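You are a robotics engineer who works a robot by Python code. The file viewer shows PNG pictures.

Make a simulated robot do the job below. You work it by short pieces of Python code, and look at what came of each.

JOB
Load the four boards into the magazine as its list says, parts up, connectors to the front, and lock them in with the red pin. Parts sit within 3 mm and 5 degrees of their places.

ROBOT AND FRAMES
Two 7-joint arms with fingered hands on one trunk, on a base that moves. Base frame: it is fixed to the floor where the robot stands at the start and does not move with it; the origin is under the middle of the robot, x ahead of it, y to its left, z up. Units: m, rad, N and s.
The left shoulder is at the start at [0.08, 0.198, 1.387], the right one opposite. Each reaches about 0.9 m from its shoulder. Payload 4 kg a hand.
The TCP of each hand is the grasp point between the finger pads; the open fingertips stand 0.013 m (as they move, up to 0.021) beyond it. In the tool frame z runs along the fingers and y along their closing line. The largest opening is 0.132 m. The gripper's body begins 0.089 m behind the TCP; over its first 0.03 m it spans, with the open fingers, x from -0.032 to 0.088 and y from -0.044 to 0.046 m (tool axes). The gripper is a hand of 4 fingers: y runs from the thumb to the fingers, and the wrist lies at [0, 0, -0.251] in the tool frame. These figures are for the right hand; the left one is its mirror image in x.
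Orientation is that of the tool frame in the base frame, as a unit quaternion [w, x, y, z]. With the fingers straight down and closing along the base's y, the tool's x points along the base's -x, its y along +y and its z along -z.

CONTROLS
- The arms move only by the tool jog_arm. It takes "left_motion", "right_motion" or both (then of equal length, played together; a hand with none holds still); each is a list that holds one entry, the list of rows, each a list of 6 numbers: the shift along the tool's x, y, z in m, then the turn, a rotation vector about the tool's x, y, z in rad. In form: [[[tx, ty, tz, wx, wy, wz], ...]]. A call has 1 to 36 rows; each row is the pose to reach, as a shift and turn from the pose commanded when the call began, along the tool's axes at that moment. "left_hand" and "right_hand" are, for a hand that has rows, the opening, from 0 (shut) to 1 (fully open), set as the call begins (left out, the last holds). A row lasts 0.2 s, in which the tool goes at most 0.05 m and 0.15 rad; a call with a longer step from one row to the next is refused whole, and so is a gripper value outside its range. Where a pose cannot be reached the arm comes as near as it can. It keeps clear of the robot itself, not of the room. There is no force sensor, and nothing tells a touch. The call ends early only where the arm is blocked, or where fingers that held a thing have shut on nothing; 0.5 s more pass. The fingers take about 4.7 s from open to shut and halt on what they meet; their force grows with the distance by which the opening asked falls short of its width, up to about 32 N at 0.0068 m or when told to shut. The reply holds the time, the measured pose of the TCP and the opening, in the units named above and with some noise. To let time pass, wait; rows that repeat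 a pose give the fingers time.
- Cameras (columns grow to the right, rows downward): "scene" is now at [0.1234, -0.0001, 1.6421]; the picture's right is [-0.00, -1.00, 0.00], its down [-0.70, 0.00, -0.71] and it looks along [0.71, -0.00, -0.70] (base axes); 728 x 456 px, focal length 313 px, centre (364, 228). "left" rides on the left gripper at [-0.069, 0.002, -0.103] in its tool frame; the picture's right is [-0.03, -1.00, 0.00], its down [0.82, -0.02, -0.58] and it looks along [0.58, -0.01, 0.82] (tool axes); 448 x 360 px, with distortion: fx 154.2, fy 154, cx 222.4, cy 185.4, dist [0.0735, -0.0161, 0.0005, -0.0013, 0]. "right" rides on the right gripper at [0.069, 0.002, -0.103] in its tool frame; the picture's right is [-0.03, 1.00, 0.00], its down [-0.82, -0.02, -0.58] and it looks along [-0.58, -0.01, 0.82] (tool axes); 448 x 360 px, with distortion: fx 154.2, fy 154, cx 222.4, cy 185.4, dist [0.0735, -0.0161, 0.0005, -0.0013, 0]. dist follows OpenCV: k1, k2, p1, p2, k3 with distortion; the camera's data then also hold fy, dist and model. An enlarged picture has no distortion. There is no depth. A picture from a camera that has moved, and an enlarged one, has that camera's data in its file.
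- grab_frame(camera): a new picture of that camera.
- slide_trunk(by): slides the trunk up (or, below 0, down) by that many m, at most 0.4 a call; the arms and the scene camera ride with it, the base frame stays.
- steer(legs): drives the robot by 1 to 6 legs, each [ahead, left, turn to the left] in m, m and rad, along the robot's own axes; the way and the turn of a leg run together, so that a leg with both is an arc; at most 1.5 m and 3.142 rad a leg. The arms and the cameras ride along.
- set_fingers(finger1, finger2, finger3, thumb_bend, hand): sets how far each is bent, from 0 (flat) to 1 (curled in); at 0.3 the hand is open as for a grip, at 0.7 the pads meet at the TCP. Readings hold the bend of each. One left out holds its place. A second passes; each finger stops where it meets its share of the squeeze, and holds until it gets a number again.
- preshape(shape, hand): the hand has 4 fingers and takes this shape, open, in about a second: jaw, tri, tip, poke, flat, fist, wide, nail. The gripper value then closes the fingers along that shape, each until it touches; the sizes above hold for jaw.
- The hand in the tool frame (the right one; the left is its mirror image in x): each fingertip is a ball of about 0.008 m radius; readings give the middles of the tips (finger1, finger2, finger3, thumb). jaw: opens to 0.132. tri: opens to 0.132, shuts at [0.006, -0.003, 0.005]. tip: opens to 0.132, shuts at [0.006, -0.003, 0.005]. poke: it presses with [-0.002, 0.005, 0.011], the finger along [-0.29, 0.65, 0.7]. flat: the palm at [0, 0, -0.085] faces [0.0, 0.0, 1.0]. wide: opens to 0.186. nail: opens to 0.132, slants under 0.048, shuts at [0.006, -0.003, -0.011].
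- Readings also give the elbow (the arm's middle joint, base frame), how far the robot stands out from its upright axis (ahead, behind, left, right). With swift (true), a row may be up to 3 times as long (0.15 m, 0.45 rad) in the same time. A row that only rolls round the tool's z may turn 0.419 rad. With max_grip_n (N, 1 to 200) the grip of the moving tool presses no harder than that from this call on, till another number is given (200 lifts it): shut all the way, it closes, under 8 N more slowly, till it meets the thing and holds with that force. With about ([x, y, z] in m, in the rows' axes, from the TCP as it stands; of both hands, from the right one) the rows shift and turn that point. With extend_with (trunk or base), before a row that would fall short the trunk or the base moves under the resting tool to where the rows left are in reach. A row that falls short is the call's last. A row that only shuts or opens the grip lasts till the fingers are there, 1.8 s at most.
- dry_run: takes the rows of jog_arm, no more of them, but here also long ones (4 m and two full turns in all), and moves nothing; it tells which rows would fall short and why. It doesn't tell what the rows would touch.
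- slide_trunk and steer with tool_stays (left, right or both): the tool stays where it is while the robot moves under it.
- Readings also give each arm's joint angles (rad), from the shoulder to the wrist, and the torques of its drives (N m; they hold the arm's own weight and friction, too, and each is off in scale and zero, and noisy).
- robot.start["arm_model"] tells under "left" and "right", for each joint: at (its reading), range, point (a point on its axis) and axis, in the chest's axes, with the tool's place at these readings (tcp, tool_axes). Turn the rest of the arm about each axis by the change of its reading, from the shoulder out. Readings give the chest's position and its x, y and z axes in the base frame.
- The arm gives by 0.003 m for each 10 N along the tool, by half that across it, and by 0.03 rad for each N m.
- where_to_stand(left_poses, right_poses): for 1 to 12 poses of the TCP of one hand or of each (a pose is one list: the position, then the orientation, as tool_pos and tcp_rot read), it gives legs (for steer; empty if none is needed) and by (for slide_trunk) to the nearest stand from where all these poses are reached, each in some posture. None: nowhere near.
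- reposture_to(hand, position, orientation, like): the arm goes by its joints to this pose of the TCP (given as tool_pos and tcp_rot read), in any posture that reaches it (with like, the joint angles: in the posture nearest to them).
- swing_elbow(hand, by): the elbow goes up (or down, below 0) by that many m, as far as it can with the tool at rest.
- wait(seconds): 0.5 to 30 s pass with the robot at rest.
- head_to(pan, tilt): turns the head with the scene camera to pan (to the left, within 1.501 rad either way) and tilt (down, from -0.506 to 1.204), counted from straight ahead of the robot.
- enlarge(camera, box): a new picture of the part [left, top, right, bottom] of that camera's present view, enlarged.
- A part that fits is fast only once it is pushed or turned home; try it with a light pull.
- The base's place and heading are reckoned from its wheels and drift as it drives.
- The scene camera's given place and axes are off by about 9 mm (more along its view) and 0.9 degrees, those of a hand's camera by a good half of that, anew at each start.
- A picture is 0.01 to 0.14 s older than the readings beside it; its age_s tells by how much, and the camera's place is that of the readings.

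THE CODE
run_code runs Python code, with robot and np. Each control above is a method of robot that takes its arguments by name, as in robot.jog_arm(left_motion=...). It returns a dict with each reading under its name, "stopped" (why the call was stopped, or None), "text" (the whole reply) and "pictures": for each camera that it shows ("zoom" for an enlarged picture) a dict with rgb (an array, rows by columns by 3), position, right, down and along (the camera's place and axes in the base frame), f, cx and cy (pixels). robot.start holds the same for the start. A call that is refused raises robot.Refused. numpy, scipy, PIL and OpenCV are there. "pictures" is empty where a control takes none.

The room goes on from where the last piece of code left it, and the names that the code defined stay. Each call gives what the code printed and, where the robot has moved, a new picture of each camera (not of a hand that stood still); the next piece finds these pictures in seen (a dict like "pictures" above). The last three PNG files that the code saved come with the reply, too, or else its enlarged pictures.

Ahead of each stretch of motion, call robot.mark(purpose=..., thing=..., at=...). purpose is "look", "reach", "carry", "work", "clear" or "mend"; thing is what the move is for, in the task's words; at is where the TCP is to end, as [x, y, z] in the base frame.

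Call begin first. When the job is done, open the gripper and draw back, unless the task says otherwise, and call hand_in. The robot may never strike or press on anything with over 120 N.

Request:
begin()

```text
The code runs in /workdir/runs/start0.
t: 0.0
left_tool_pos: [0.4366, 0.1439, 1.0001]
left_tcp_rot: [-0.001, 0.001, 1.0, 0.0]
left_finger_gap: 0.132
left_shape: jaw
left_bend: [0.3, 0.3, 0.3, 0.3]
left_fingertips: [[-0.0171, 0.0738, 0.0053], [0.0173, 0.074, 0.005], [0.0186, -0.0737, 0.0046], [-0.0184, -0.0744, 0.0051]]
left_joint angles: [-0.148, -0.471, 1.276, 1.237, 1.916, 2.784, -2.646]
left_joint torques: [-0.67, 10.28, 10.7, 8.36, -0.06, 0.1, -0.07]
left_elbow: [0.1479, 0.1879, 1.144]
right_tool_pos: [0.4331, -0.1511, 1.0444]
right_tcp_rot: [0.0, 0.0, 1.0, 0.0]
right_finger_gap: 0.132
right_shape: jaw
right_bend: [0.3, 0.3, 0.3, 0.3]
right_fingertips: [[0.0188, 0.0736, 0.0047], [-0.0181, 0.074, 0.005], [-0.0183, -0.0737, 0.0048], [0.0173, -0.0739, 0.0053]]
right_joint angles: [-0.129, -0.585, 1.587, 1.059, 1.847, 2.861, 0.405]
right_joint torques: [0.53, 7.74, 12.99, 6.19, -0.04, 0.13, 0.19]
right_elbow: [0.1482, -0.1873, 1.1852]
trunk travel left (down, up): [-0.796, 0.044]
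robot x, y, heading: [-0.0006, 0.0002, 0.004]
stands out: [0.53, 0.275, 0.275, 0.275]
chest position: [0.0025, 0.0005, 1.3867]
chest axes: [[1.0, 0.0, -0.0015], [0.0, 1.0, 0.0], [0.0015, 0.0, 1.0]]
head pan, tilt: [0.0, 0.777]
at 0 s; pictures: scene, right, left
```

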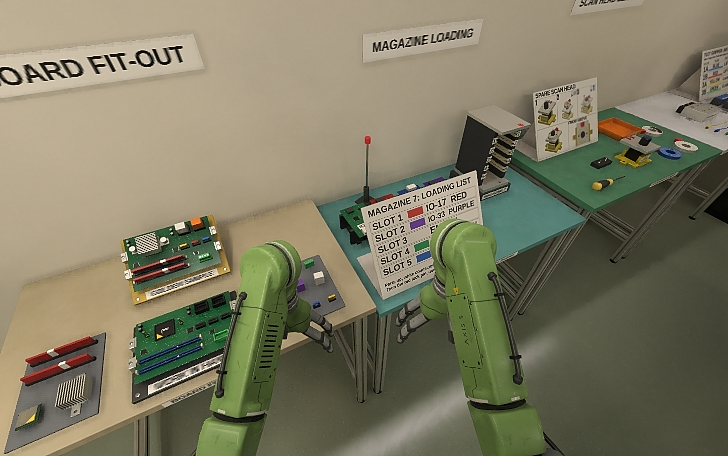

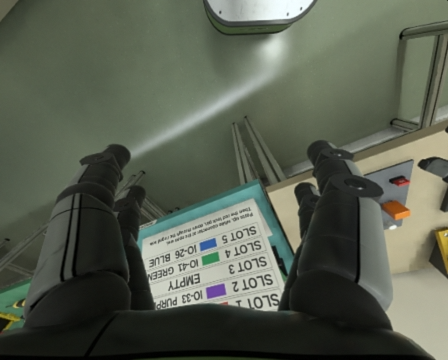

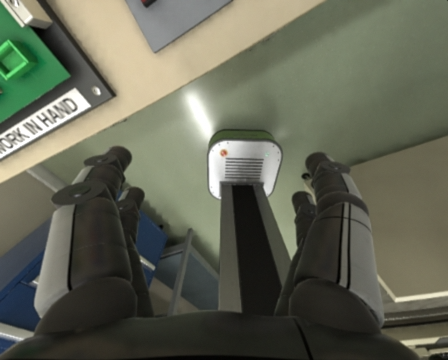

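```python
print(robot.start.keys())
s=robot.start
print(s['pictures'].keys())
print({k:v for k,v in s['pictures']['scene'].items() if k!='rgb'})
print(s['arm_model'])
from PIL import Image
def save(p,name,sc=1):
    im=Image.fromarray(np.asarray(p['rgb']).astype(np.uint8))
    if sc!=1: im=im.resize((int(im.width*sc),int(im.height*sc)),Image.LANCZOS)
    im.save(name)
r=robot.enlarge(camera='scene',box=[320,90,600,310]); save(r['pictures']['zoom'],'a.png'); print({k:v for k,v in r['pictures']['zoom'].items() if k!='rgb'}, r['pictures']['zoom']['rgb'].shape)
r=robot.enlarge(camera='scene',box=[340,160,500,305]); save(r['pictures']['zoom'],'b.png')
r=robot.enlarge(camera='right',box=[130,170,310,320]); save(r['pictures']['zoom'],'c.png')
```

```text
dict_keys(['stopped', 'text', 't', 'left_tool_pos', 'left_tcp_rot', 'left_finger_gap', 'left_shape', 'left_bend', 'left_fingertips', 'left_joint angles', 'left_joint torques', 'left_elbow', 'right_tool_pos', 'right_tcp_rot', 'right_finger_gap', 'right_shape', 'right_bend', 'right_fingertips', 'right_joint angles', 'right_joint torques', 'right_elbow', 'trunk travel left (down, up)', 'robot x, y, heading', 'stands out', 'chest position', 'chest axes', 'head pan, tilt', 'pictures', 'arm_model'])
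dict_keys(['scene', 'right', 'left'])
{'position': array([ 1.2340e-01, -1.0000e-04,  1.6421e+00]), 'right': array([-8.e-04, -1.e+00,  0.e+00]), 'down': array([-7.018e-01,  6.000e-04, -7.124e-01]), 'along': array([ 7.124e-01, -5.000e-04, -7.018e-01]), 'f': 313.2, 'cx': 364.0, 'cy': 228.0, 'age_s': 0.016}
{'left': {'at': [-0.14888, -0.47176, 1.27601, 1.23674, 1.91724, 2.78467, -2.64644], 'range': [[-1.8675, 1.8675], [-1.15192, 2.16421], [-0.45379, 1.65806], [0.03491, 2.56563], [-2.86234, 2.86234], [-2.86234, 2.86234], [-3.00197, 3.00197]], 'point': [[0.0777, 0.1976, 0.1003], [0.0779, 0.1976, 0.0003], [0.0026, 0.2089, -0.1495], [0.1471, 0.1872, -0.2398], [0.2493, 0.1719, -0.2275], [0.4321, 0.1445, -0.1333], [0.4322, 0.1445, -0.2033]], 'axis': [[-0.0015, 0.0, 1.0], [-0.1483, -0.9889, -0.0002], [-0.1483, -0.9889, -0.0002], [-0.1483, -0.9889, -0.0002], [-0.881, 0.1322, -0.4543], [-0.763, 0.4116, 0.4984], [-0.0021, 0.0003, 1.0]], 'slides': [False, False, False, False, False, False, False], 'tcp': [0.4326, 0.1444, -0.3846], 'tool_axes': [[-1.0, -0.0001, -0.0021], [-0.0001, 1.0, -0.0003], [0.0021, -0.0003, -1.0]]}, 'right': {'at': [-0.12846, -0.58469, 1.58616, 1.06029, 1.84656, 2.86025, 0.40422], 'range': [[-1.8675, 1.8675], [-1.15192, 2.16421], [-0.45379, 1.65806], [0.03491, 2.56563], [-2.86234, 2.86234], [-2.86234, 2.86234], [-3.00197, 3.00197]], 'point': [[0.0777, -0.1975, 0.1003], [0.0779, -0.1975, 0.0003], [-0.0139, -0.2094, -0.1399], [0.1458, -0.1888, -0.1999], [0.248, -0.1756, -0.1855], [0.4293, -0.1521, -0.0874], [0.4295, -0.1521, -0.1574]], 'axis': [[0.0015, 0.0, -1.0], [0.1281, -0.9918, 0.0002], [0.1281, -0.9918, 0.0002], [0.1281, -0.9918, 0.0002], [0.8739, 0.113, 0.4727], [0.7975, 0.3407, -0.4978], [0.0029, 0.0001, -1.0]], 'slides': [False, False, False, False, False,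 False, False], 'tcp': [0.43, -0.1521, -0.3387], 'tool_axes': [[-1.0, -0.0001, -0.0029], [-0.0001, 1.0, 0.0001], [0.0029, 0.0001, -1.0]]}}
{'position': array([ 1.2340e-01, -1.0000e-04,  1.6421e+00]), 'right': array([-8.e-04, -1.e+00,  0.e+00]), 'down': array([-7.018e-01,  6.000e-04, -7.124e-01]), 'along': array([ 7.124e-01, -5.000e-04, -7.018e-01]), 'f': 649.1, 'cx': 165.0, 'cy': 286.0, 'age_s': 0.016} (456, 728, 3)
at 0 s; pictures: a.png, b.png, c.png
```

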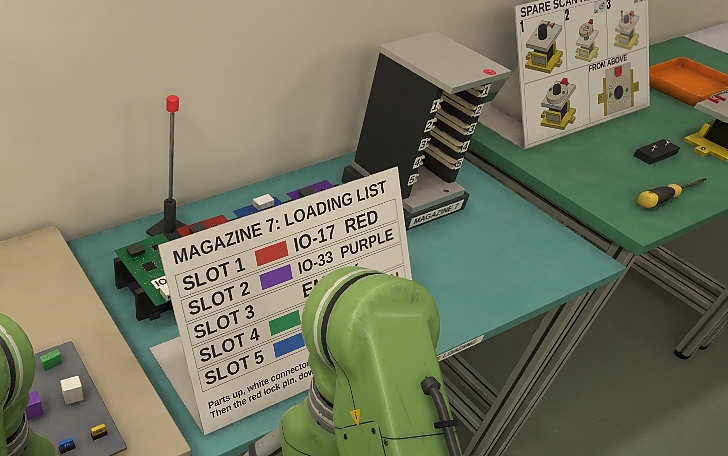

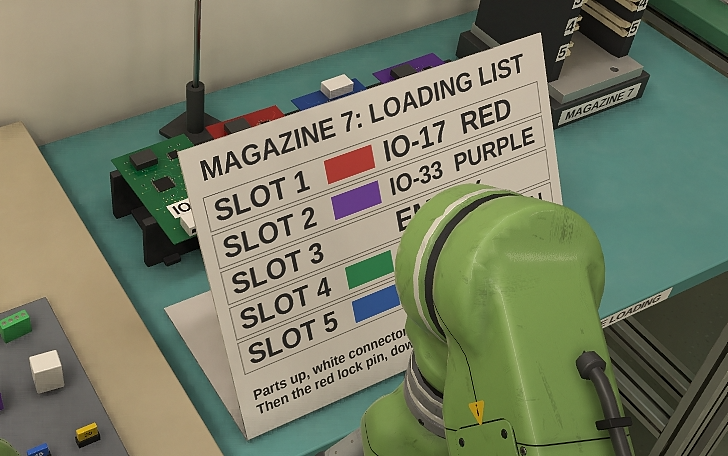

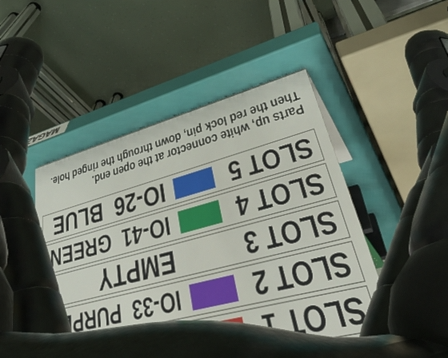

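```python
import cv2
from scipy.spatial.transform import Rotation as Rot
np.set_printoptions(precision=4,suppress=True,linewidth=150)
def ray(p,u,v):
    if 'dist' in p and p['dist'] is not None:
        K=np.array([[p['f'],0,p['cx']],[0,p.get('fy',p['f']),p['cy']],[0,0,1]])
        x,y=cv2.undistortPointsIter(np.array([[[u,v]]],float),K,np.array(p['dist'],float),None,None,(3,100,1e-9))[0,0]
    else:
        x=(u-p['cx'])/p['f']; y=(v-p['cy'])/p.get('fy',p['f'])
    d=np.array(p['right'])*x+np.array(p['down'])*y+np.array(p['along'])
    return np.array(p['position']),d/np.linalg.norm(d)
def onz(p,u,v,z):
    o,d=ray(p,u,v); return o+d*(z-o[2])/d[2]
def tri(*obs):
    A=np.zeros((3,3));b=np.zeros(3);R=[ray(*o) for o in obs]
    for o,d in R:
        M=np.eye(3)-np.outer(d,d);A+=M;b+=M@o
    x=np.linalg.solve(A,b)
    return x,[float(np.linalg.norm(np.cross(x-o,d))) for o,d in R]
def proj(p,X):
    X=np.atleast_2d(X)-np.array(p['position'])
    c=np.stack([X@np.array(p['right']),X@np.array(p['down']),X@np.array(p['along'])],1)
    if 'dist' in p and p['dist'] is not None:
        K=np.array([[p['f'],0,p['cx']],[0,p.get('fy',p['f']),p['cy']],[0,0,1]])
        return cv2.projectPoints(c,np.zeros(3),np.zeros(3),K,np.array(p['dist'],float))[0][:,0]
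    return np.stack([p['cx']+p['f']*c[:,0]/c[:,2],p['cy']+p.get('fy',p['f'])*c[:,1]/c[:,2]],1)
def zoom(cam,box,name=None,sc=1):
    p=robot.enlarge(camera=cam,box=[int(b) for b in box])['pictures']['zoom']
    if name: save(p,name,sc)
    return p
Z0a=zoom('scene',[320,90,600,310]); Z0b=zoom('scene',[340,160,500,305]); Z0c=zoom('right',[130,170,310,320])
S0=s['pictures']['scene']
print(tri((Z0b,247,438),(Z0c,305,69)))
for z in (0.75,0.8,0.85):
    print(z)
    for n,uv in dict(fr=(626,267),bl=(67,238),fe=(430,349),br=(445,128),mag_fl=(408,229),mag_fr=(464,209),card=(204,434)).items():
        print(n,onz(Z0a,*uv,z))
Z0m=zoom('scene',[440,95,550,205],'a.png',1.5)
Z0p=zoom('scene',[320,125,440,250],'b.png',1.5)
```

```text
(array([ 0.68  , -0.0612,  0.7729]), [0.0006473076647246206, 0.0006473076647246367])
0.75
fr [ 1.0829 -0.9312  0.75  ]
bl [1.174  0.2066 0.75  ]
fe [ 0.8686 -0.473   0.75  ]
br [ 1.614  -0.7295  0.75  ]
mag_fl [ 1.2032 -0.5233  0.75  ]
mag_fr [ 1.2727 -0.6666  0.75  ]
card [ 0.6935 -0.0625  0.75  ]
0.8
fr [ 1.0291 -0.879   0.8   ]
bl [1.1151 0.1951 0.8   ]
fe [ 0.8268 -0.4465  0.8   ]
br [ 1.5305 -0.6886  0.8   ]
mag_fl [ 1.1427 -0.494   0.8   ]
mag_fr [ 1.2083 -0.6293  0.8   ]
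card [ 0.6616 -0.059   0.8   ]
0.85
fr [ 0.9753 -0.8268  0.85  ]
bl [1.0562 0.1835 0.85  ]
fe [ 0.785 -0.42   0.85 ]
br [ 1.4469 -0.6477  0.85  ]
mag_fl [ 1.0821 -0.4647  0.85  ]
mag_fr [ 1.1439 -0.5919  0.85  ]
card [ 0.6296 -0.0555  0.85  ]
at 0 s; pictures: a.png, b.png
```

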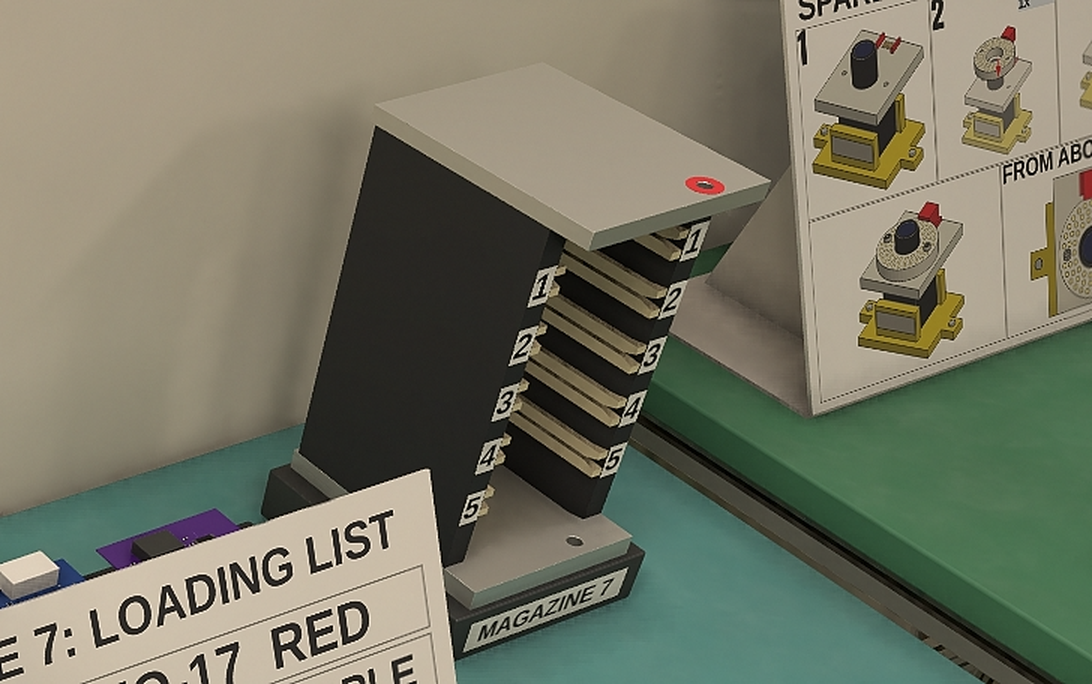

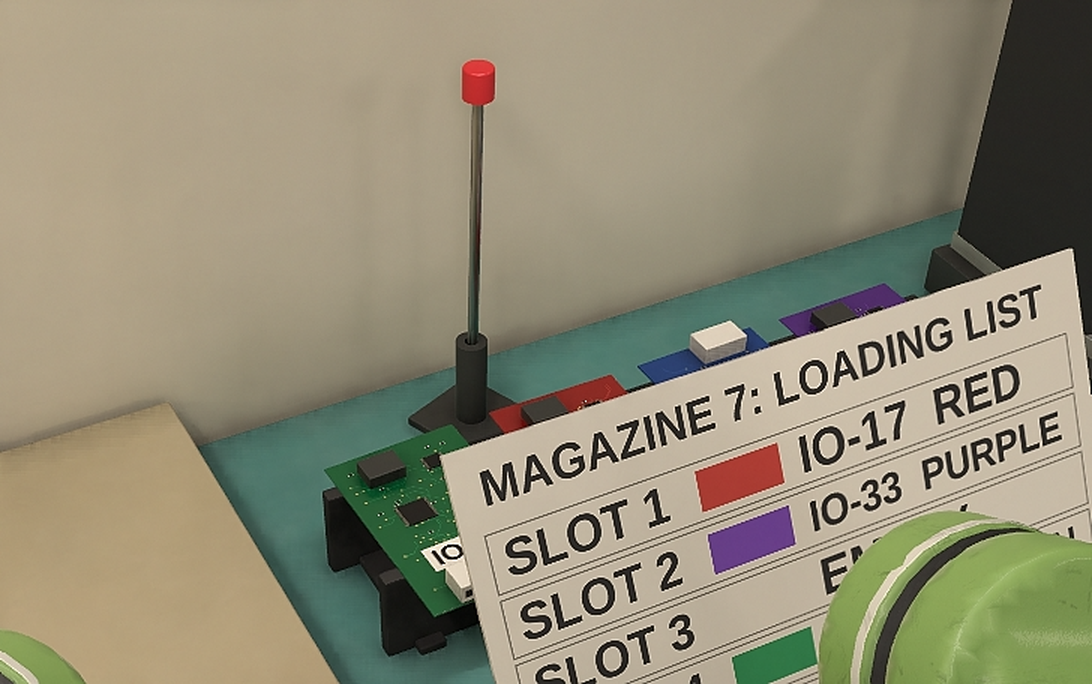

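```python
zt=0.772
a=onz(Z0a,430,349,zt);b=onz(Z0a,626,267,zt)
d=(b-a);d/=np.linalg.norm(d);print(d,np.arctan2(d[0],-d[1]))
a2=onz(Z0a,67,238,zt);b2=onz(Z0a,355,154,zt);d2=b2-a2;print(np.arctan2(d2[0],-d2[1]))
c=onz(Z0c,320,33,zt);print('corner',c)
d3=b-c;print(np.arctan2(d3[0],-d3[1]))
th=0.44
ex=np.array([np.cos(th),np.sin(th),0]);ey=np.array([-np.sin(th),np.cos(th),0])
O=np.array([c[0],c[1],0])
def T0(p): return np.array([(p-O)@ex,(p-O)@ey,p[2]])
print('robot',T0(np.zeros(3)))
for n,uv in dict(fr=(626,267),bl=(67,238),fe=(430,349),mag_fl=(408,229),mag_fr=(464,209),card=(204,434),cardback=(150,348)).items():
    print(n,T0(onz(Z0a,*uv,zt)))
for n,p,uv in [('cardTL',Z0a,(159,246)),('cardTR',Z0a,(397,167)),('magtopFL',Z0m,(594/1.5,233/1.5)),('magtopFR',Z0m,(770/1.5,180/1.5)),('pin top',Z0p,(478/1.5,66/1.5))]:
    for z in (0.98,1.02,1.06,1.1): print(n,T0(onz(p,*uv,z)))
print('pinbase',T0(onz(Z0p,470/1.5,420/1.5,0.78)))
for n,uv in dict(gBL=(324,468),gBR=(452,425),gFL=(435,616),rBR=(612,375),bBL=(638,366),pBL=(780,320),pBR=(887,284)).items():
    print(n,T0(onz(Z0p,uv[0]/1.5,uv[1]/1.5,0.84)))
zoom('scene',[340,220,640,420],'a.png',1.5)
```

```text
[ 0.4237 -0.9058  0.    ] 0.4375093076271159
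0.4403346312750271
corner [ 0.6259 -0.0483  0.772 ]
0.46673268384813893
robot [-0.5457  0.3102  0.    ]
fr [ 0.0257 -0.9627  0.772 ]
bl [0.5788 0.0036 0.772 ]
fe [ 0.027  -0.4693  0.772 ]
mag_fl [ 0.3014 -0.6527  0.772 ]
mag_fr [ 0.3032 -0.808   0.772 ]
card [ 0.0431 -0.0343  0.772 ]
cardback [ 0.2367 -0.0299  0.772 ]
cardTL [ 0.2577 -0.0584  0.98  ]
cardTL [ 0.2159 -0.0393  1.02  ]
cardTL [ 0.1741 -0.0202  1.06  ]
cardTL [ 0.1323 -0.0011  1.1   ]
cardTR [ 0.2709 -0.533   0.98  ]
cardTR [ 0.2283 -0.4852  1.02  ]
cardTR [ 0.1857 -0.4375  1.06  ]
cardTR [ 0.1431 -0.3897  1.1   ]
magtopFL [ 0.4526 -0.83    0.98  ]
magtopFL [ 0.3991 -0.7643  1.02  ]
magtopFL [ 0.3455 -0.6986  1.06  ]
magtopFL [ 0.2919 -0.6329  1.1   ]
magtopFR [ 0.4593 -1.0033  0.98  ]
magtopFR [ 0.4053 -0.9271  1.02  ]
magtopFR [ 0.3514 -0.851   1.06  ]
magtopFR [ 0.2974 -0.7748  1.1   ]
pin top [ 0.6678 -0.2791  0.98  ]
pin top [ 0.6012 -0.2466  1.02  ]
pin top [ 0.5347 -0.2142  1.06  ]
pin top [ 0.4681 -0.1818  1.1   ]
pinbase [ 0.4985 -0.1923  0.78  ]
gBL [ 0.4299 -0.0449  0.84  ]
gBR [ 0.434  -0.1467  0.84  ]
gFL [ 0.265  -0.0554  0.84  ]
rBR [ 0.4355 -0.2801  0.84  ]
bBL [ 0.4367 -0.3031  0.84  ]
pBL [ 0.44   -0.4318  0.84  ]
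pBR [ 0.4441 -0.5354  0.84  ]
at 0 s; pictures: a.png
```

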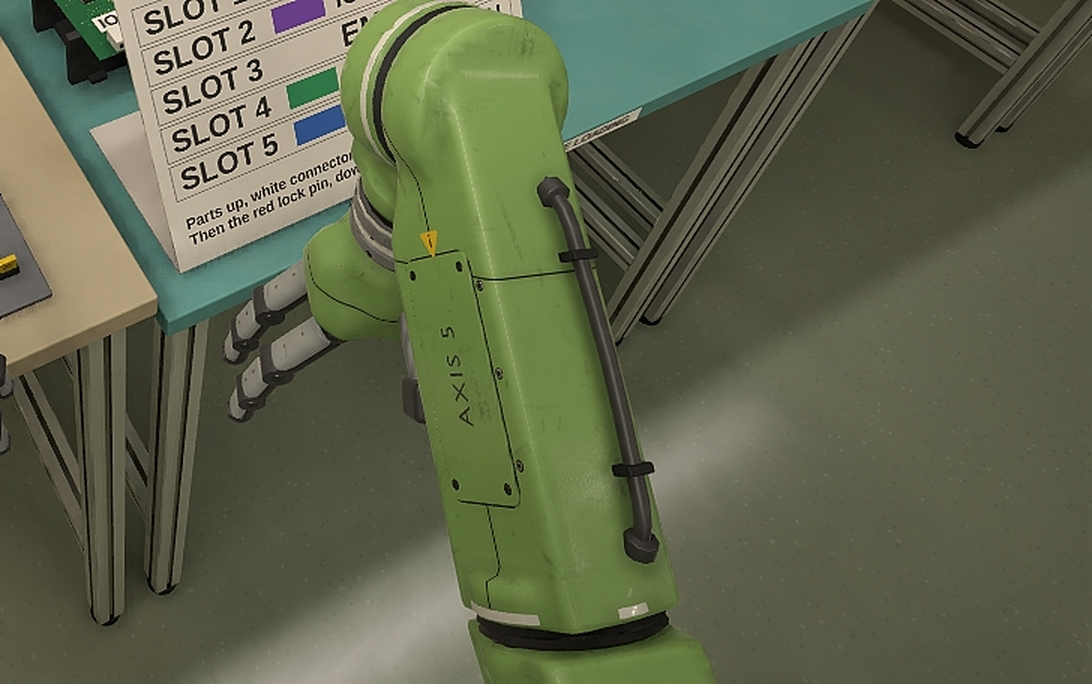

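```python
from scipy.optimize import least_squares
AM=s['arm_model']
def fk(hand,q):
    m=AM[hand];R=np.eye(3);t=np.zeros(3);pts=[]
    for i in range(7):
        p=np.array(m['point'][i]);a=np.array(m['axis'][i]);a=a/np.linalg.norm(a)
        pts.append(R@p+t)
        Ri=Rot.from_rotvec(a*(q[i]-m['at'][i])).as_matrix()
        t=R@(p-Ri@p)+t;R=R@Ri
    return R@np.array(m['tcp'])+t,R@np.array(m['tool_axes']).T,np.array(pts)
def ik(hand,p,R,q0,w=1e-3):
    rg=np.array(AM[hand]['range']);q0=np.clip(q0,rg[:,0]+1e-4,rg[:,1]-1e-4)
    def f(q):
        pp,RR,_=fk(hand,q)
        return np.r_[pp-p,0.3*Rot.from_matrix(RR@R.T).as_rotvec(),w*(q-q0)]
    r=least_squares(f,q0,bounds=(rg[:,0],rg[:,1]),max_nfev=60)
    return r.x,np.linalg.norm(r.fun[:6])
Rdown=np.diag([-1.,1,-1])
def Rz(a): return Rot.from_rotvec([0,0,a]).as_matrix()
def Ry(a): return Rot.from_rotvec([0,a,0]).as_matrix()
def Rx(a): return Rot.from_rotvec([a,0,0]).as_matrix()
def Rt(yaw,tilt): return Rz(yaw)@Ry(-tilt)@Rdown   # tilt>0: fingers point forward
D=np.pi/180
print(Rt(0,10*D))
L0=s['pictures']['left']
for z in (0,0.2,0.3): print(z,onz(L0,245,130,z),onz(L0,245,141,z),onz(L0,220,183,z),onz(L0,262,183,z),onz(L0,208,170,z),onz(L0,283,170,z))
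q0=np.array(s['right_joint angles'])
for bx,by,bz in [(-0.18,-0.22,1.387),(-0.18,-0.22,1.43),(-0.15,-0.22,1.387),(-0.21,-0.22,1.387)]:
    print(bx,by,bz)
    for n,p,R in [('green',(0.30,-0.095,0.845),Rt(0,8*D)),('red',(0.30,-0.228,0.845),Rt(0,8*D)),('purple',(0.30,-0.484,0.845),Rt(0,8*D)),('blue',(0.41,-0.355,0.845),Rt(np.pi-.01,8*D)),('over',(0.25,-0.5,1.09),Rt(0,8*D)),('pre1',(0.17,-0.72,1.05),Rt(0,8*D)),('in5',(0.27,-0.72,0.88),Rt(0,8*D)),('push5',(0.33,-0.72,0.88),Rt(0,50*D)),('push1',(0.33,-0.72,1.04),Rt(0,60*D))]:
        best=None
        for j7 in (0.4,-2.5,2.8):
            qq=q0.copy();qq[6]=j7;qq[5]=2.3
            q,e=ik('right',np.array(p)-[bx,by,bz],R,qq)
            if best is None or e<best[1]-1e-4: best=(q,e)
        q,e=best
        print('  ',n,q.round(2),round(e,4),(fk('right',q)[2][3]+[bx,by,bz]).round(3))
zoom('left',[150,100,340,330],'a.png',2)
```

```text
[[-0.9848  0.      0.1736]
 [ 0.      1.      0.    ]
 [-0.1736  0.     -0.9848]]
0 [ 0.1965 -0.0187  0.    ] [ 0.1198 -0.0276  0.    ] [-0.2544  0.1475  0.    ] [-0.2452 -0.2157  0.    ] [-0.1276  0.2477  0.    ] [-0.1133 -0.3619  0.    ]
0.2 [0.2525 0.0113 0.2   ] [0.1897 0.004  0.2   ] [-0.1166  0.1473  0.2   ] [-0.1091 -0.15    0.2   ] [-0.0129  0.2294  0.2   ] [-0.0011 -0.2696  0.2   ]
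0.3 [0.2805 0.0263 0.3   ] [0.2246 0.0199 0.3   ] [-0.0477  0.1473  0.3   ] [-0.041  -0.1171  0.3   ] [0.0445 0.2202 0.3   ] [ 0.055  -0.2235  0.3   ]
-0.18 -0.22 1.387
   green [-0.72  0.2   0.67  0.66  2.53  1.71  1.78] 0.0 [ 0.037 -0.295  1.142]
   red [-0.48 -0.19  0.92  0.87  2.53  1.78  1.5 ] 0.0 [-0.007 -0.368  1.121]
   purple [ 0.18 -0.39  1.05  0.94  2.62  1.76  0.85] 0.0 [-0.036 -0.429  1.121]
   blue [-0.11  0.62  0.42  0.3   2.6   1.79 -2.01] 0.0 [ 0.158 -0.388  1.198]
   over [ 0.25 -0.66  1.66  1.19  1.94  2.8   0.1 ] 0.0 [-0.047 -0.432  1.194]
   pre1 [ 0.91 -0.48  1.64  0.83  2.3   2.46 -0.25] 0.0 [-0.045 -0.49   1.205]
   in5 [ 0.73 -0.05  0.97  0.72  2.65  1.85  0.25] 0.0 [ 0.007 -0.515  1.146]
   push5 [ 0.9  -0.32  1.4   0.14  1.2  -0.98 -2.73] 0.0 [-0.033 -0.505  1.18 ]
   push1 [ 0.95 -0.62  1.66  0.55  1.29 -1.24 -2.44] 0.0 [-0.064 -0.471  1.196]
-0.18 -0.22 1.43
   green [-0.72  0.28  0.53  0.59  2.59  1.55  1.86] 0.0 [ 0.044 -0.29   1.18 ]
   red [-0.48 -0.13  0.82  0.8   2.59  1.62  1.57] 0.0 [-0.002 -0.366  1.157]
   purple [ 0.18 -0.33  0.95  0.87  2.69  1.61  0.91] 0.0 [-0.031 -0.43   1.155]
   blue [-0.11  0.89 -0.02  0.31  2.7   1.57 -1.92] 0.0002 [ 0.178 -0.386  1.243]
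   over [ 0.25 -0.72  1.6   1.18  2.19  2.51  0.34] 0.0 [-0.061 -0.428  1.225]
   pre1 [ 0.91 -0.47  1.5   0.9   2.39  2.34 -0.17] 0.0 [-0.049 -0.485  1.225]
   in5 [ 0.73 -0.    0.85  0.67  2.71  1.71  0.31] 0.0 [ 0.009 -0.517  1.179]
   push5 [ 0.9  -0.21  1.19  0.16  1.24 -0.93 -2.84] 0.0 [-0.025 -0.515  1.202]
   push1 [ 0.95 -0.58  1.64  0.38  1.33 -1.15 -2.61] 0.0 [-0.06  -0.477  1.239]
-0.15 -0.22 1.387
   green [-0.76  0.08  0.75  0.73  2.5   1.76  1.8 ] 0.0 [ 0.045 -0.306  1.133]
   red [-0.51 -0.31  0.97  0.95  2.51  1.8   1.52] 0.0 [-0.002 -0.378  1.117]
   purple [ 0.19 -0.52  1.09  1.03  2.62  1.77  0.83] 0.0 [-0.035 -0.425  1.12 ]
   blue [-0.12  0.38  0.7   0.32  2.57  1.86 -2.03] 0.0 [ 0.153 -0.391  1.182]
   over [ 0.28 -0.8   1.66  1.34  1.89  2.86  0.02] 0.0014 [-0.043 -0.426  1.188]
   pre1 [ 0.97 -0.57  1.66  0.92  2.27  2.51 -0.34] 0.0 [-0.029 -0.48   1.2  ]
   in5 [ 0.78 -0.17  1.04  0.77  2.64  1.88  0.2 ] 0.0 [ 0.016 -0.505  1.141]
   push5 [ 0.97 -0.43  1.46  0.18  1.22 -1.04 -2.76] 0.0 [-0.019 -0.494  1.18 ]
   push1 [ 1.02 -0.71  1.66  0.66  1.33 -1.32 -2.44] 0.0 [-0.047 -0.459  1.191]
-0.21 -0.22 1.387
   green [-0.68  0.34  0.56  0.59  2.55  1.66  1.76] 0.0 [ 0.031 -0.285  1.153]
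   red [-0.45 -0.06  0.85  0.79  2.54  1.75  1.48] 0.0 [-0.011 -0.36   1.127]
   purple [ 0.17 -0.25  0.99  0.86  2.63  1.75  0.86] 0.0 [-0.036 -0.433  1.124]
   blue [-0.11  1.09 -0.2   0.33  2.67  1.62 -1.94] 0.0026 [ 0.169 -0.385  1.233]
   over [ 0.23 -0.54  1.66  1.02  2.03  2.7   0.21] 0.0 [-0.053 -0.436  1.203]
   pre1 [ 0.85 -0.36  1.57  0.79  2.3   2.45 -0.18] 0.0 [-0.058 -0.501  1.205]
   in5 [0.69 0.07 0.88 0.66 2.66 1.82 0.31] 0.0 [-0.001 -0.525  1.152]
   push5 [ 0.84 -0.21  1.32  0.1   1.17 -0.93 -2.71] 0.0 [-0.045 -0.516  1.181]
   push1 [ 0.89 -0.52  1.66  0.43  1.25 -1.16 -2.45] 0.0 [-0.079 -0.483  1.204]
at 0 s; pictures: a.png
```

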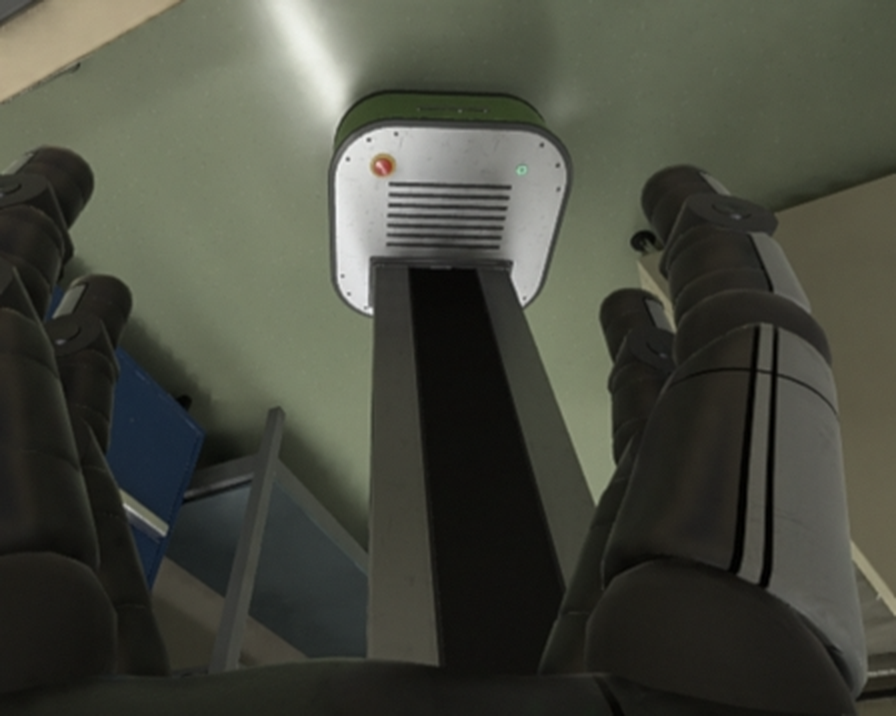

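```python
Zl=zoom('scene',[340,290,420,410],'a.png',1.5)
Zq=zoom('scene',[340,220,640,420])
print('leg foot',T0(onz(Zq,161/1.5,585/1.5,0.01)),'neighbour',T0(onz(Zq,106/1.5,615/1.5,0.01)))
Zb=zoom('left',[150,100,340,330])
for uv in [(450,117),(400,120),(365,126),(340,147),(329,185),(331,260),(520,123),(555,138),(573,175),(560,250)]:
    print(onz(Zb,uv[0]/2,uv[1]/2,0.28))
for bx,by,bz in [(-0.16,-0.36,1.387),(-0.16,-0.36,1.34),(-0.14,-0.37,1.36),(-0.18,-0.33,1.36)]:
    print(bx,by,bz)
    for n,p,R in [('green',(0.30,-0.095,0.845),Rt(0,8*D)),('blue',(0.41,-0.355,0.845),Rt(np.pi-.01,8*D)),('over',(0.25,-0.55,1.09),Rt(0,8*D)),('pre1',(0.17,-0.72,1.05),Rt(0,8*D)),('pre5',(0.17,-0.72,0.88),Rt(0,8*D)),('push5',(0.22,-0.72,0.88),Rt(0,40*D)),('push1',(0.22,-0.72,1.04),Rt(0,45*D)),('push1',(0.33,-0.72,1.04),Rt(0,60*D))]:
        best=None
        for j7 in (0.4,-2.5,2.8):
            qq=q0.copy();qq[6]=j7;qq[5]=1.8;qq[4]=2.5
            q,e=ik('right',np.array(p)-[bx,by,bz],R,qq)
            if best is None or e<best[1]-1e-4: best=(q,e)
        q,e=best
        print('  ',n,q.round(2),round(e,4),(fk('right',q)[2][3]+[bx,by,bz]).round(3))
```

```text
leg foot [ 0.0155 -0.0265  0.01  ] neighbour [0.0134 0.0606 0.01  ]
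[0.236  0.0212 0.28  ]
[0.2289 0.1039 0.28  ]
[0.2172 0.1621 0.28  ]
[0.1794 0.2047 0.28  ]
[0.1074 0.2259 0.28  ]
[-0.0562  0.2272  0.28  ]
[ 0.2289 -0.0969  0.28  ]
[ 0.2047 -0.1613  0.28  ]
[ 0.1379 -0.2091  0.28  ]
[-0.021  -0.2235  0.28  ]
-0.16 -0.36 1.387
   green [-0.93  1.08 -0.18  0.33  2.64  1.35  2.16] 0.0012 [ 0.099 -0.316  1.231]
   blue [-0.37  0.78  0.25  0.25  2.68  1.7  -1.72] 0.0001 [ 0.181 -0.457  1.214]
   over [-0.03 -0.81  1.66  1.35  1.84  2.86  0.3 ] 0.0005 [-0.053 -0.557  1.188]
   pre1 [ 0.64 -1.02  1.66  1.43  2.21  2.55 -0.06] 0.0 [-0.094 -0.549  1.186]
   pre5 [ 0.64 -0.98  1.42  1.16  2.67  1.79  0.37] 0.0 [-0.11  -0.537  1.157]
   push5 [ 0.86 -1.15  1.39  1.14  0.94 -1.15 -2.36] 0.0 [-0.133 -0.498  1.164]
   push1 [ 0.92 -1.15  1.28  1.76  1.11 -1.65 -1.95] 0.0 [-0.141 -0.481  1.157]
   push1 [ 0.7  -1.15  1.56  1.24  1.07 -1.05 -2.25] 0.0 [-0.123 -0.523  1.179]
-0.16 -0.36 1.34
   green [-0.93  0.76  0.29  0.4   2.54  1.63  2.03] 0.0 [ 0.086 -0.334  1.167]
   blue [-0.37  0.63  0.58  0.2   2.6   1.86 -1.79] 0.0 [ 0.169 -0.461  1.179]
   over [-0.03 -0.82  1.66  1.44  1.84  2.86  0.3 ] 0.0339 [-0.056 -0.557  1.14 ]
   pre1 [ 0.64 -0.97  1.66  1.51  1.94  2.86 -0.32] 0.0118 [-0.085 -0.555  1.138]
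   pre5 [ 0.64 -1.04  1.52  1.23  2.59  1.95  0.3 ] 0.0 [-0.111 -0.536  1.123]
   push5 [ 0.86 -1.15  1.32  1.39  0.94 -1.33 -2.19] 0.0 [-0.141 -0.489  1.112]
   push1 [ 0.92 -1.15  1.35  1.83  1.17 -1.81 -1.8 ] 0.0 [-0.133 -0.49   1.114]
   push1 [ 0.7  -1.15  1.57  1.37  1.04 -1.18 -2.08] 0.0 [-0.122 -0.524  1.133]
-0.14 -0.37 1.36
   green [-0.97  0.79  0.22  0.39  2.56  1.57  2.1 ] 0.0001 [ 0.098 -0.337  1.183]
   blue [-0.4   0.55  0.63  0.21  2.62  1.83 -1.75] 0.0 [ 0.174 -0.469  1.185]
   over [-0.06 -0.92  1.66  1.51  1.83  2.86  0.33] 0.021 [-0.056 -0.567  1.158]
   pre1 [ 0.66 -1.07  1.66  1.57  2.    2.8  -0.28] 0.0 [-0.082 -0.552  1.16 ]
   pre5 [ 0.66 -1.1   1.46  1.3   2.63  1.87  0.32] 0.0 [-0.108 -0.532  1.14 ]
   push5 [ 0.9  -1.15  1.21  1.46  0.96 -1.31 -2.27] 0.0 [-0.129 -0.482  1.126]
   push1 [ 0.97 -1.15  1.2   1.94  1.19 -1.81 -1.86] 0.0 [-0.123 -0.478  1.126]
   push1 [ 0.72 -1.15  1.42  1.51  1.06 -1.18 -2.12] 0.0 [-0.118 -0.518  1.139]
-0.18 -0.33 1.36
   green [-0.87  0.71  0.31  0.4   2.56  1.59  1.99] 0.0 [ 0.073 -0.321  1.175]
   blue [-0.31  0.78  0.33  0.23  2.63  1.77 -1.81] 0.0 [ 0.169 -0.442  1.199]
   over [ 0.07 -0.7   1.66  1.28  1.86  2.86  0.21] 0.017 [-0.053 -0.531  1.165]
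   pre1 [ 0.68 -0.8   1.66  1.29  2.    2.8  -0.3 ] 0.0 [-0.078 -0.547  1.161]
   pre5 [ 0.68 -0.87  1.48  1.05  2.62  1.89  0.29] 0.0 [-0.103 -0.526  1.135]
   push5 [ 0.88 -1.15  1.63  0.92  0.95 -1.18 -2.36] 0.0 [-0.13  -0.494  1.159]
   push1 [ 0.93 -1.15  1.52  1.54  1.12 -1.69 -1.93] 0.0 [-0.137 -0.48   1.149]
   push1 [ 0.73 -1.04  1.66  1.09  1.09 -1.13 -2.2 ] 0.0 [-0.116 -0.515  1.159]
at 0 s; pictures: a.png
```

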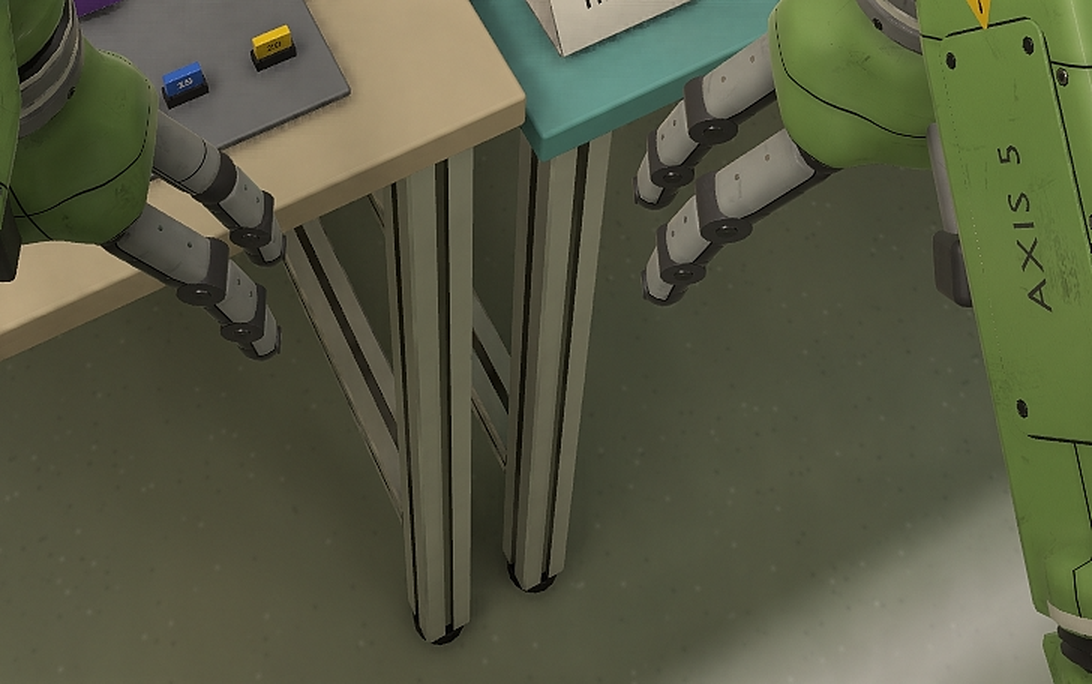

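```python
def quat2R(q): return Rot.from_quat([q[1],q[2],q[3],q[0]]).as_matrix()
last={'r':s}
def meas(hand,r=None):
    r=r or last['r']; return np.array(r[hand+'_tool_pos']),quat2R(r[hand+'_tcp_rot'])
cmd={h:meas(h) for h in ('left','right')}
def lerp(A,B,t):
    return A[0]+(B[0]-A[0])*t, A[1]@Rot.from_rotvec(t*Rot.from_matrix(A[1].T@B[1]).as_rotvec()).as_matrix()
def ang(Ra,Rb): return np.linalg.norm(Rot.from_matrix(Ra.T@Rb).as_rotvec())
def plan(start,wps,v=0.04,w=0.13,blend=0.03,ramp=1.5):
    """wps: (p,R[,v[,blend]]) -> list of poses, one per row, corners rounded"""
    P=[start]+[(np.array(x[0],float),x[1]) for x in wps]
    V=[x[2] if len(x)>2 and x[2] else v for x in wps]
    Bl=[x[3] if len(x)>3 else blend for x in wps]
    n=len(wps);dense=[P[0]];vv=[]
    L=[max(np.linalg.norm(P[i+1][0]-P[i][0]),1e-9) for i in range(n)]
    for i in range(n):
        t0=0 if i==0 else min(0.5,Bl[i-1]/L[i]); t1=1 if i==n-1 else 1-min(0.5,Bl[i]/L[i])
        for t in np.linspace(t0,t1,21)[1:]: dense.append(lerp(P[i],P[i+1],t));vv.append(V[i])
        if i<n-1:
            A=dense[-1];C=lerp(P[i+1],P[i+2],min(0.5,Bl[i]/L[i+1]))
            for t in np.linspace(0,1,21)[1:]:
                dense.append(lerp(lerp(A,P[i+1],t),lerp(P[i+1],C,t),t));vv.append(V[i]*(1-t)+V[i+1]*t)
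    ds=[max(np.linalg.norm(b[0]-a[0])/u,ang(a[1],b[1])/w,1e-9) for a,b,u in zip(dense[:-1],dense[1:],vv)]
    S=np.r_[0,np.cumsum(ds)];N=max(1,int(np.ceil(S[-1]+ramp)))
    tt=np.linspace(0,N,N*20+1);sp=np.minimum(1,np.minimum(tt,N-tt)/max(ramp,1e-6));c=np.r_[0,np.cumsum((sp[1:]+sp[:-1])/2)];c=c/c[-1]*S[-1]
    out=[]
    for k in range(1,N+1):
        x=c[k*20];j=min(np.searchsorted(S,x,side='right')-1,len(ds)-1);out.append(lerp(dense[j],dense[j+1],min(1,(x-S[j])/ds[j])))
    return out
def rows(hand,poses):
    p0,R0=cmd[hand]
    return [[[float(x) for x in np.r_[R0.T@(p-p0),Rot.from_matrix(R0.T@R).as_rotvec()]] for p,R in poses]]
def report(hand,r):
    p,R=meas(hand,r)
    print(hand,'t',r['t'],'stopped',r['stopped'],'pos',p,'err mm',((p-cmd[hand][0])*1000).round(1),'rot err deg',(Rot.from_matrix(R@cmd[hand][1].T).as_rotvec()/D).round(2),'gap',r[hand+'_finger_gap'],'\n  q',r[hand+'_joint angles'],'elbow',r[hand+'_elbow'],'chest',r['chest position'])
def play(poses,**kw):
    a={h+'_motion':rows(h,p) for h,p in poses.items()}
    r=robot.jog_arm(**a,**kw);last['r']=r
    for h,p in poses.items():
        cmd[h]=p[-1];report(h,r)
        if r['stopped'] or np.linalg.norm(meas(h)[0]-cmd[h][0])>0.006: print('!!',r['text'][:600])
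    return r
def dry(poses):
    r=robot.dry_run(**{h+'_motion':rows(h,p) for h,p in poses.items()});print(r['text'][:900]);return r
# left arm swings out about its shoulder, right hand rises
sh=np.array([0.08,0.198,0]);pl,Rl=cmd['left'];N=11
ee=[0.5-0.5*np.cos(np.pi*k/N) for k in range(1,N+1)]
ee=0.5*np.array(ee)+0.5*np.arange(1,N+1)/N
PL=[(sh+Rz(1.15*e)@(pl-sh)+np.array([0,0,0.01*e]),Rz(1.15*e)@Rl) for e in ee]
PR=[lerp(cmd['right'],(np.array([0.47,-0.15,1.125]),Rt(0,14*D)),e) for e in ee]
dry({'left':PL,'right':PR})
```

```text
every row is in reach
left fingertips at the last pose, as now bent (base frame): [[0.212, 0.548, 1.005], [0.197, 0.515, 1.005], [0.333, 0.455, 1.006], [0.347, 0.488, 1.006]]
right fingertips at the last pose, as now bent (base frame): [[0.453, -0.077, 1.118], [0.488, -0.077, 1.127], [0.488, -0.225, 1.127], [0.453, -0.225, 1.118]]
at 0 s; pictures: scene
```

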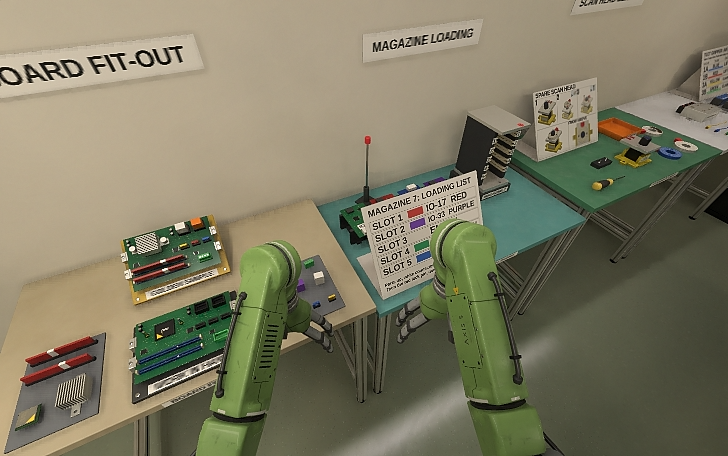

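```python
V0={}
for n,b in dict(magtop=[430,95,551,171],magbot=[430,140,551,216],pintop=[310,125,431,201],pinbot=[310,180,431,256],boards=[380,160,501,236]).items(): V0[n]=zoom('scene',b)
def W0(X,Y,z=0): return O+ex*X+ey*Y+np.array([0,0,z])
robot.mark(purpose='reach',thing='red board',at=[float(x) for x in W0(0.28,-0.495,1.125)])
play({'left':PL,'right':PR},right_hand=0.87)
x,y,h=last['r']['robot x, y, heading']
tgt=W0(-0.34,-0.35);dw=tgt[:2]-[x,y];turn=th-h
# arc: displacement = Rz(h+turn/2)*leg*sinc(turn/2)
leg=Rz(-(h+turn/2))[:2,:2]@dw/(np.sin(turn/2)/(turn/2));print(leg,turn)
for t in np.linspace(0,1,6)[1:]:
    print(T0(np.r_[np.array([x,y])+Rz(h+turn*t/2)[:2,:2]@leg*t*np.sin(turn*t/2)/(turn*t/2),0]))
r=robot.steer(legs=[[float(leg[0]),float(leg[1]),float(turn)]]);last['r']=r;print(r['text'])
```

```text
left t 3.4 stopped None pos [0.2702 0.5034 1.0104] err mm [-4.8  2.   0.3] rot err deg [-0.18 -0.23  0.24] gap 0.132 
  q [1.018, -0.517, 1.388, 1.147, 1.986, 2.714, -2.595] elbow [0.1158, 0.2579, 1.1648] chest [0.0021, 0.0007, 1.39]
right t 3.4 stopped None pos [ 0.4688 -0.1506  1.1289] err mm [-1.2 -0.6  3.9] rot err deg [0.1  0.11 0.13] gap 0.1138 
  q [-0.138, -0.534, 1.599, 1.236, 1.819, 2.852, 0.4] elbow [0.1589, -0.1869, 1.1959] chest [0.0021, 0.0007, 1.39]
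[ 0.3469 -0.6052] 0.436
[-0.5284  0.1723  0.    ]
[-0.4986  0.0361  0.    ]
[-0.457  -0.0971  0.    ]
[-0.404  -0.2261  0.    ]
[-0.34 -0.35  0.  ]
t: 7.3
left_tool_pos: [0.4996, 0.0718, 1.0112]
left_tcp_rot: [-0.001, 0.71, -0.704, 0.003]
left_finger_gap: 0.132
left_shape: jaw
left_bend: [0.3, 0.3, 0.3, 0.3]
left_fingertips: [[-0.0171, 0.0738, 0.0053], [0.0173, 0.074, 0.005], [0.0186, -0.0737, 0.0046], [-0.0184, -0.0744, 0.0051]]
left_joint angles: [1.018, -0.517, 1.388, 1.147, 1.986, 2.714, -2.595]
left_joint torques: [-1.28, 10.48, 10.71, 8.02, -0.14, 0.16, 0.0]
left_elbow: [0.4637, -0.2205, 1.1644]
right_tool_pos: [0.9516, -0.4421, 1.1272]
right_tcp_rot: [0.118, -0.211, 0.97, 0.025]
right_finger_gap: 0.1139
right_shape: jaw
right_bend: [0.35, 0.35, 0.35, 0.36]
right_fingertips: [[0.0181, 0.0649, 0.0048], [-0.0173, 0.0651, 0.0049], [-0.0179, -0.065, 0.0052], [0.0181, -0.065, 0.0046]]
right_joint angles: [-0.138, -0.534, 1.595, 1.236, 1.819, 2.852, 0.4]
right_joint torques: [0.76, 8.09, 12.38, 5.68, -0.03, -0.06, 0.21]
right_elbow: [0.6858, -0.6038, 1.197]
trunk travel left (down, up): [-0.8, 0.04]
robot x, y, heading: [0.4612, -0.4959, 0.428]
stands out: [0.497, 0.275, 0.597, 0.275]
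chest position: [0.4622, -0.4971, 1.3907]
chest axes: [[0.91, 0.4146, -0.0003], [-0.4146, 0.91, -0.0022], [-0.0006, 0.0021, 1.0]]
head pan, tilt: [0.0, 0.777]
at 7 s; pictures: scene, right, left, 019_zoom.png, 020_zoom.png, 021_zoom.png
```

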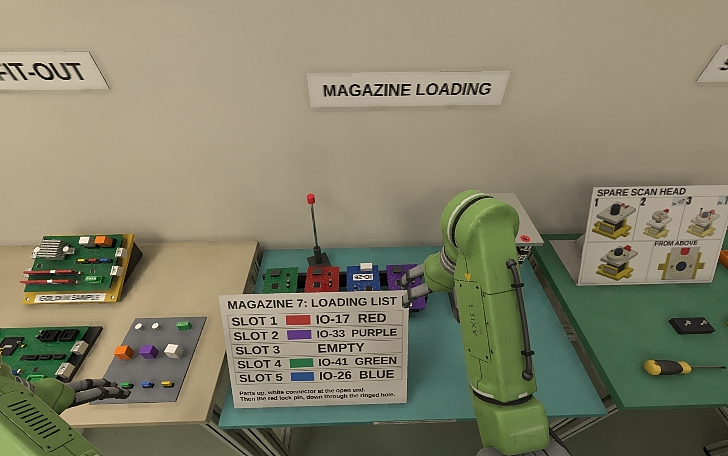

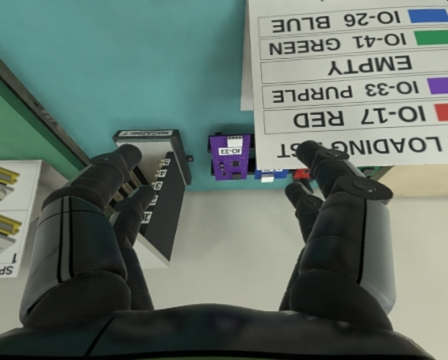

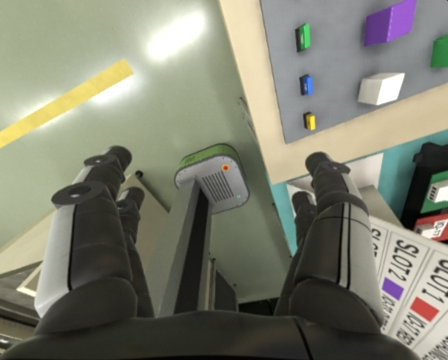

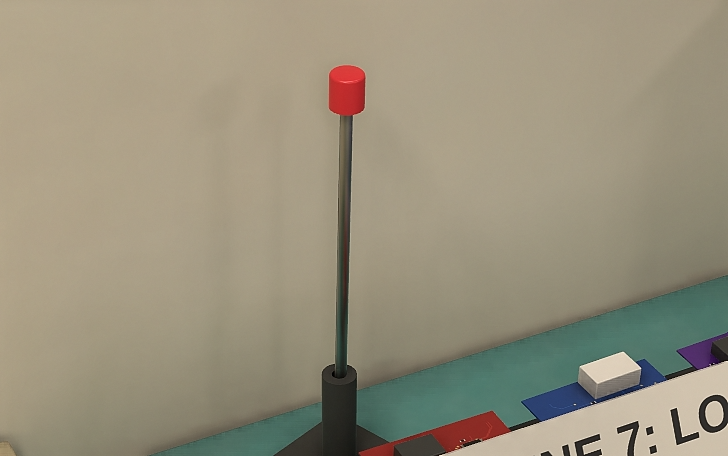

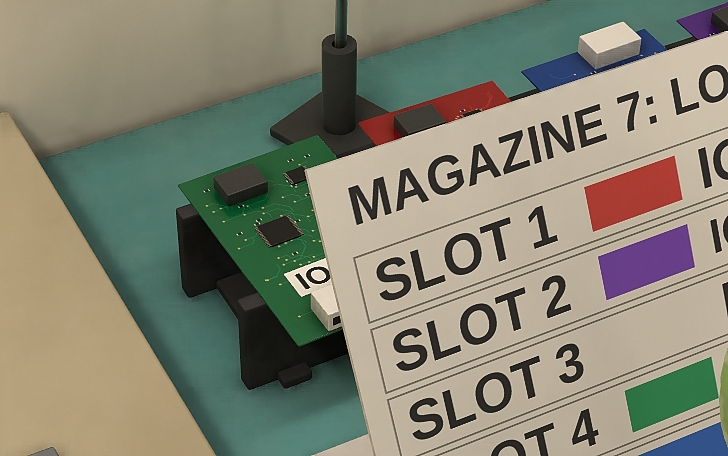

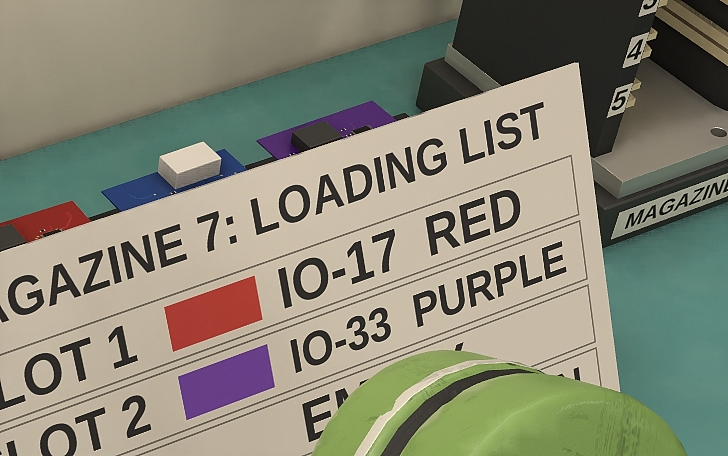

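```python
def flip(p):
    q=dict(p);H,W=p['rgb'].shape[:2]
    q['rgb']=p['rgb'][::-1,::-1].copy();q['right']=-np.array(p['right']);q['down']=-np.array(p['down']);q['cx']=W-p['cx'];q['cy']=H-p['cy'];return q
def scale(p,sc):
    q=dict(p);im=Image.fromarray(np.asarray(p['rgb']).astype(np.uint8))
    q['rgb']=np.array(im.resize((int(im.width*sc),int(im.height*sc)),Image.LANCZOS))
    for k in('f','fy','cx','cy'):
        if k in p:q[k]=p[k]*sc
    return q
def zs(box,name=None):
    p=scale(zoom('scene',box),1.5)
    if name: save(p,name)
    return p
def zh(box,name=None,cam='right'):
    p=scale(flip(zoom(cam,box)),2);p['tcp']=meas(cam)
    if name: save(p,name)
    return p
V1={}
V1['boards']=zs([210,185,440,329],'a.png')
V1['h1']=zh([100,105,300,275],'b.png');print({k:v for k,v in V1['h1'].items() if k!='rgb'})
V1['h2']=zh([195,125,275,189],'c.png')
V1['scene']=seen['scene']
```

```text
{'position': array([ 0.866 , -0.4775,  1.2111]), 'right': array([ 0.3924, -0.9198, -0.0057]), 'down': array([-0.6037, -0.2529, -0.756 ]), 'along': array([ 0.6939,  0.3002, -0.6545]), 'f': 663.6, 'cx': 359.6, 'cy': 376.2, 'age_s': 0.025, 'tcp': (array([ 0.9516, -0.4421,  1.1272]), array([[-0.8831, -0.4153,  0.2184],
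       [-0.4035,  0.9097,  0.0983],
       [-0.2395, -0.0013, -0.9709]]))}
at 7 s; pictures: a.png, b.png, c.png
```

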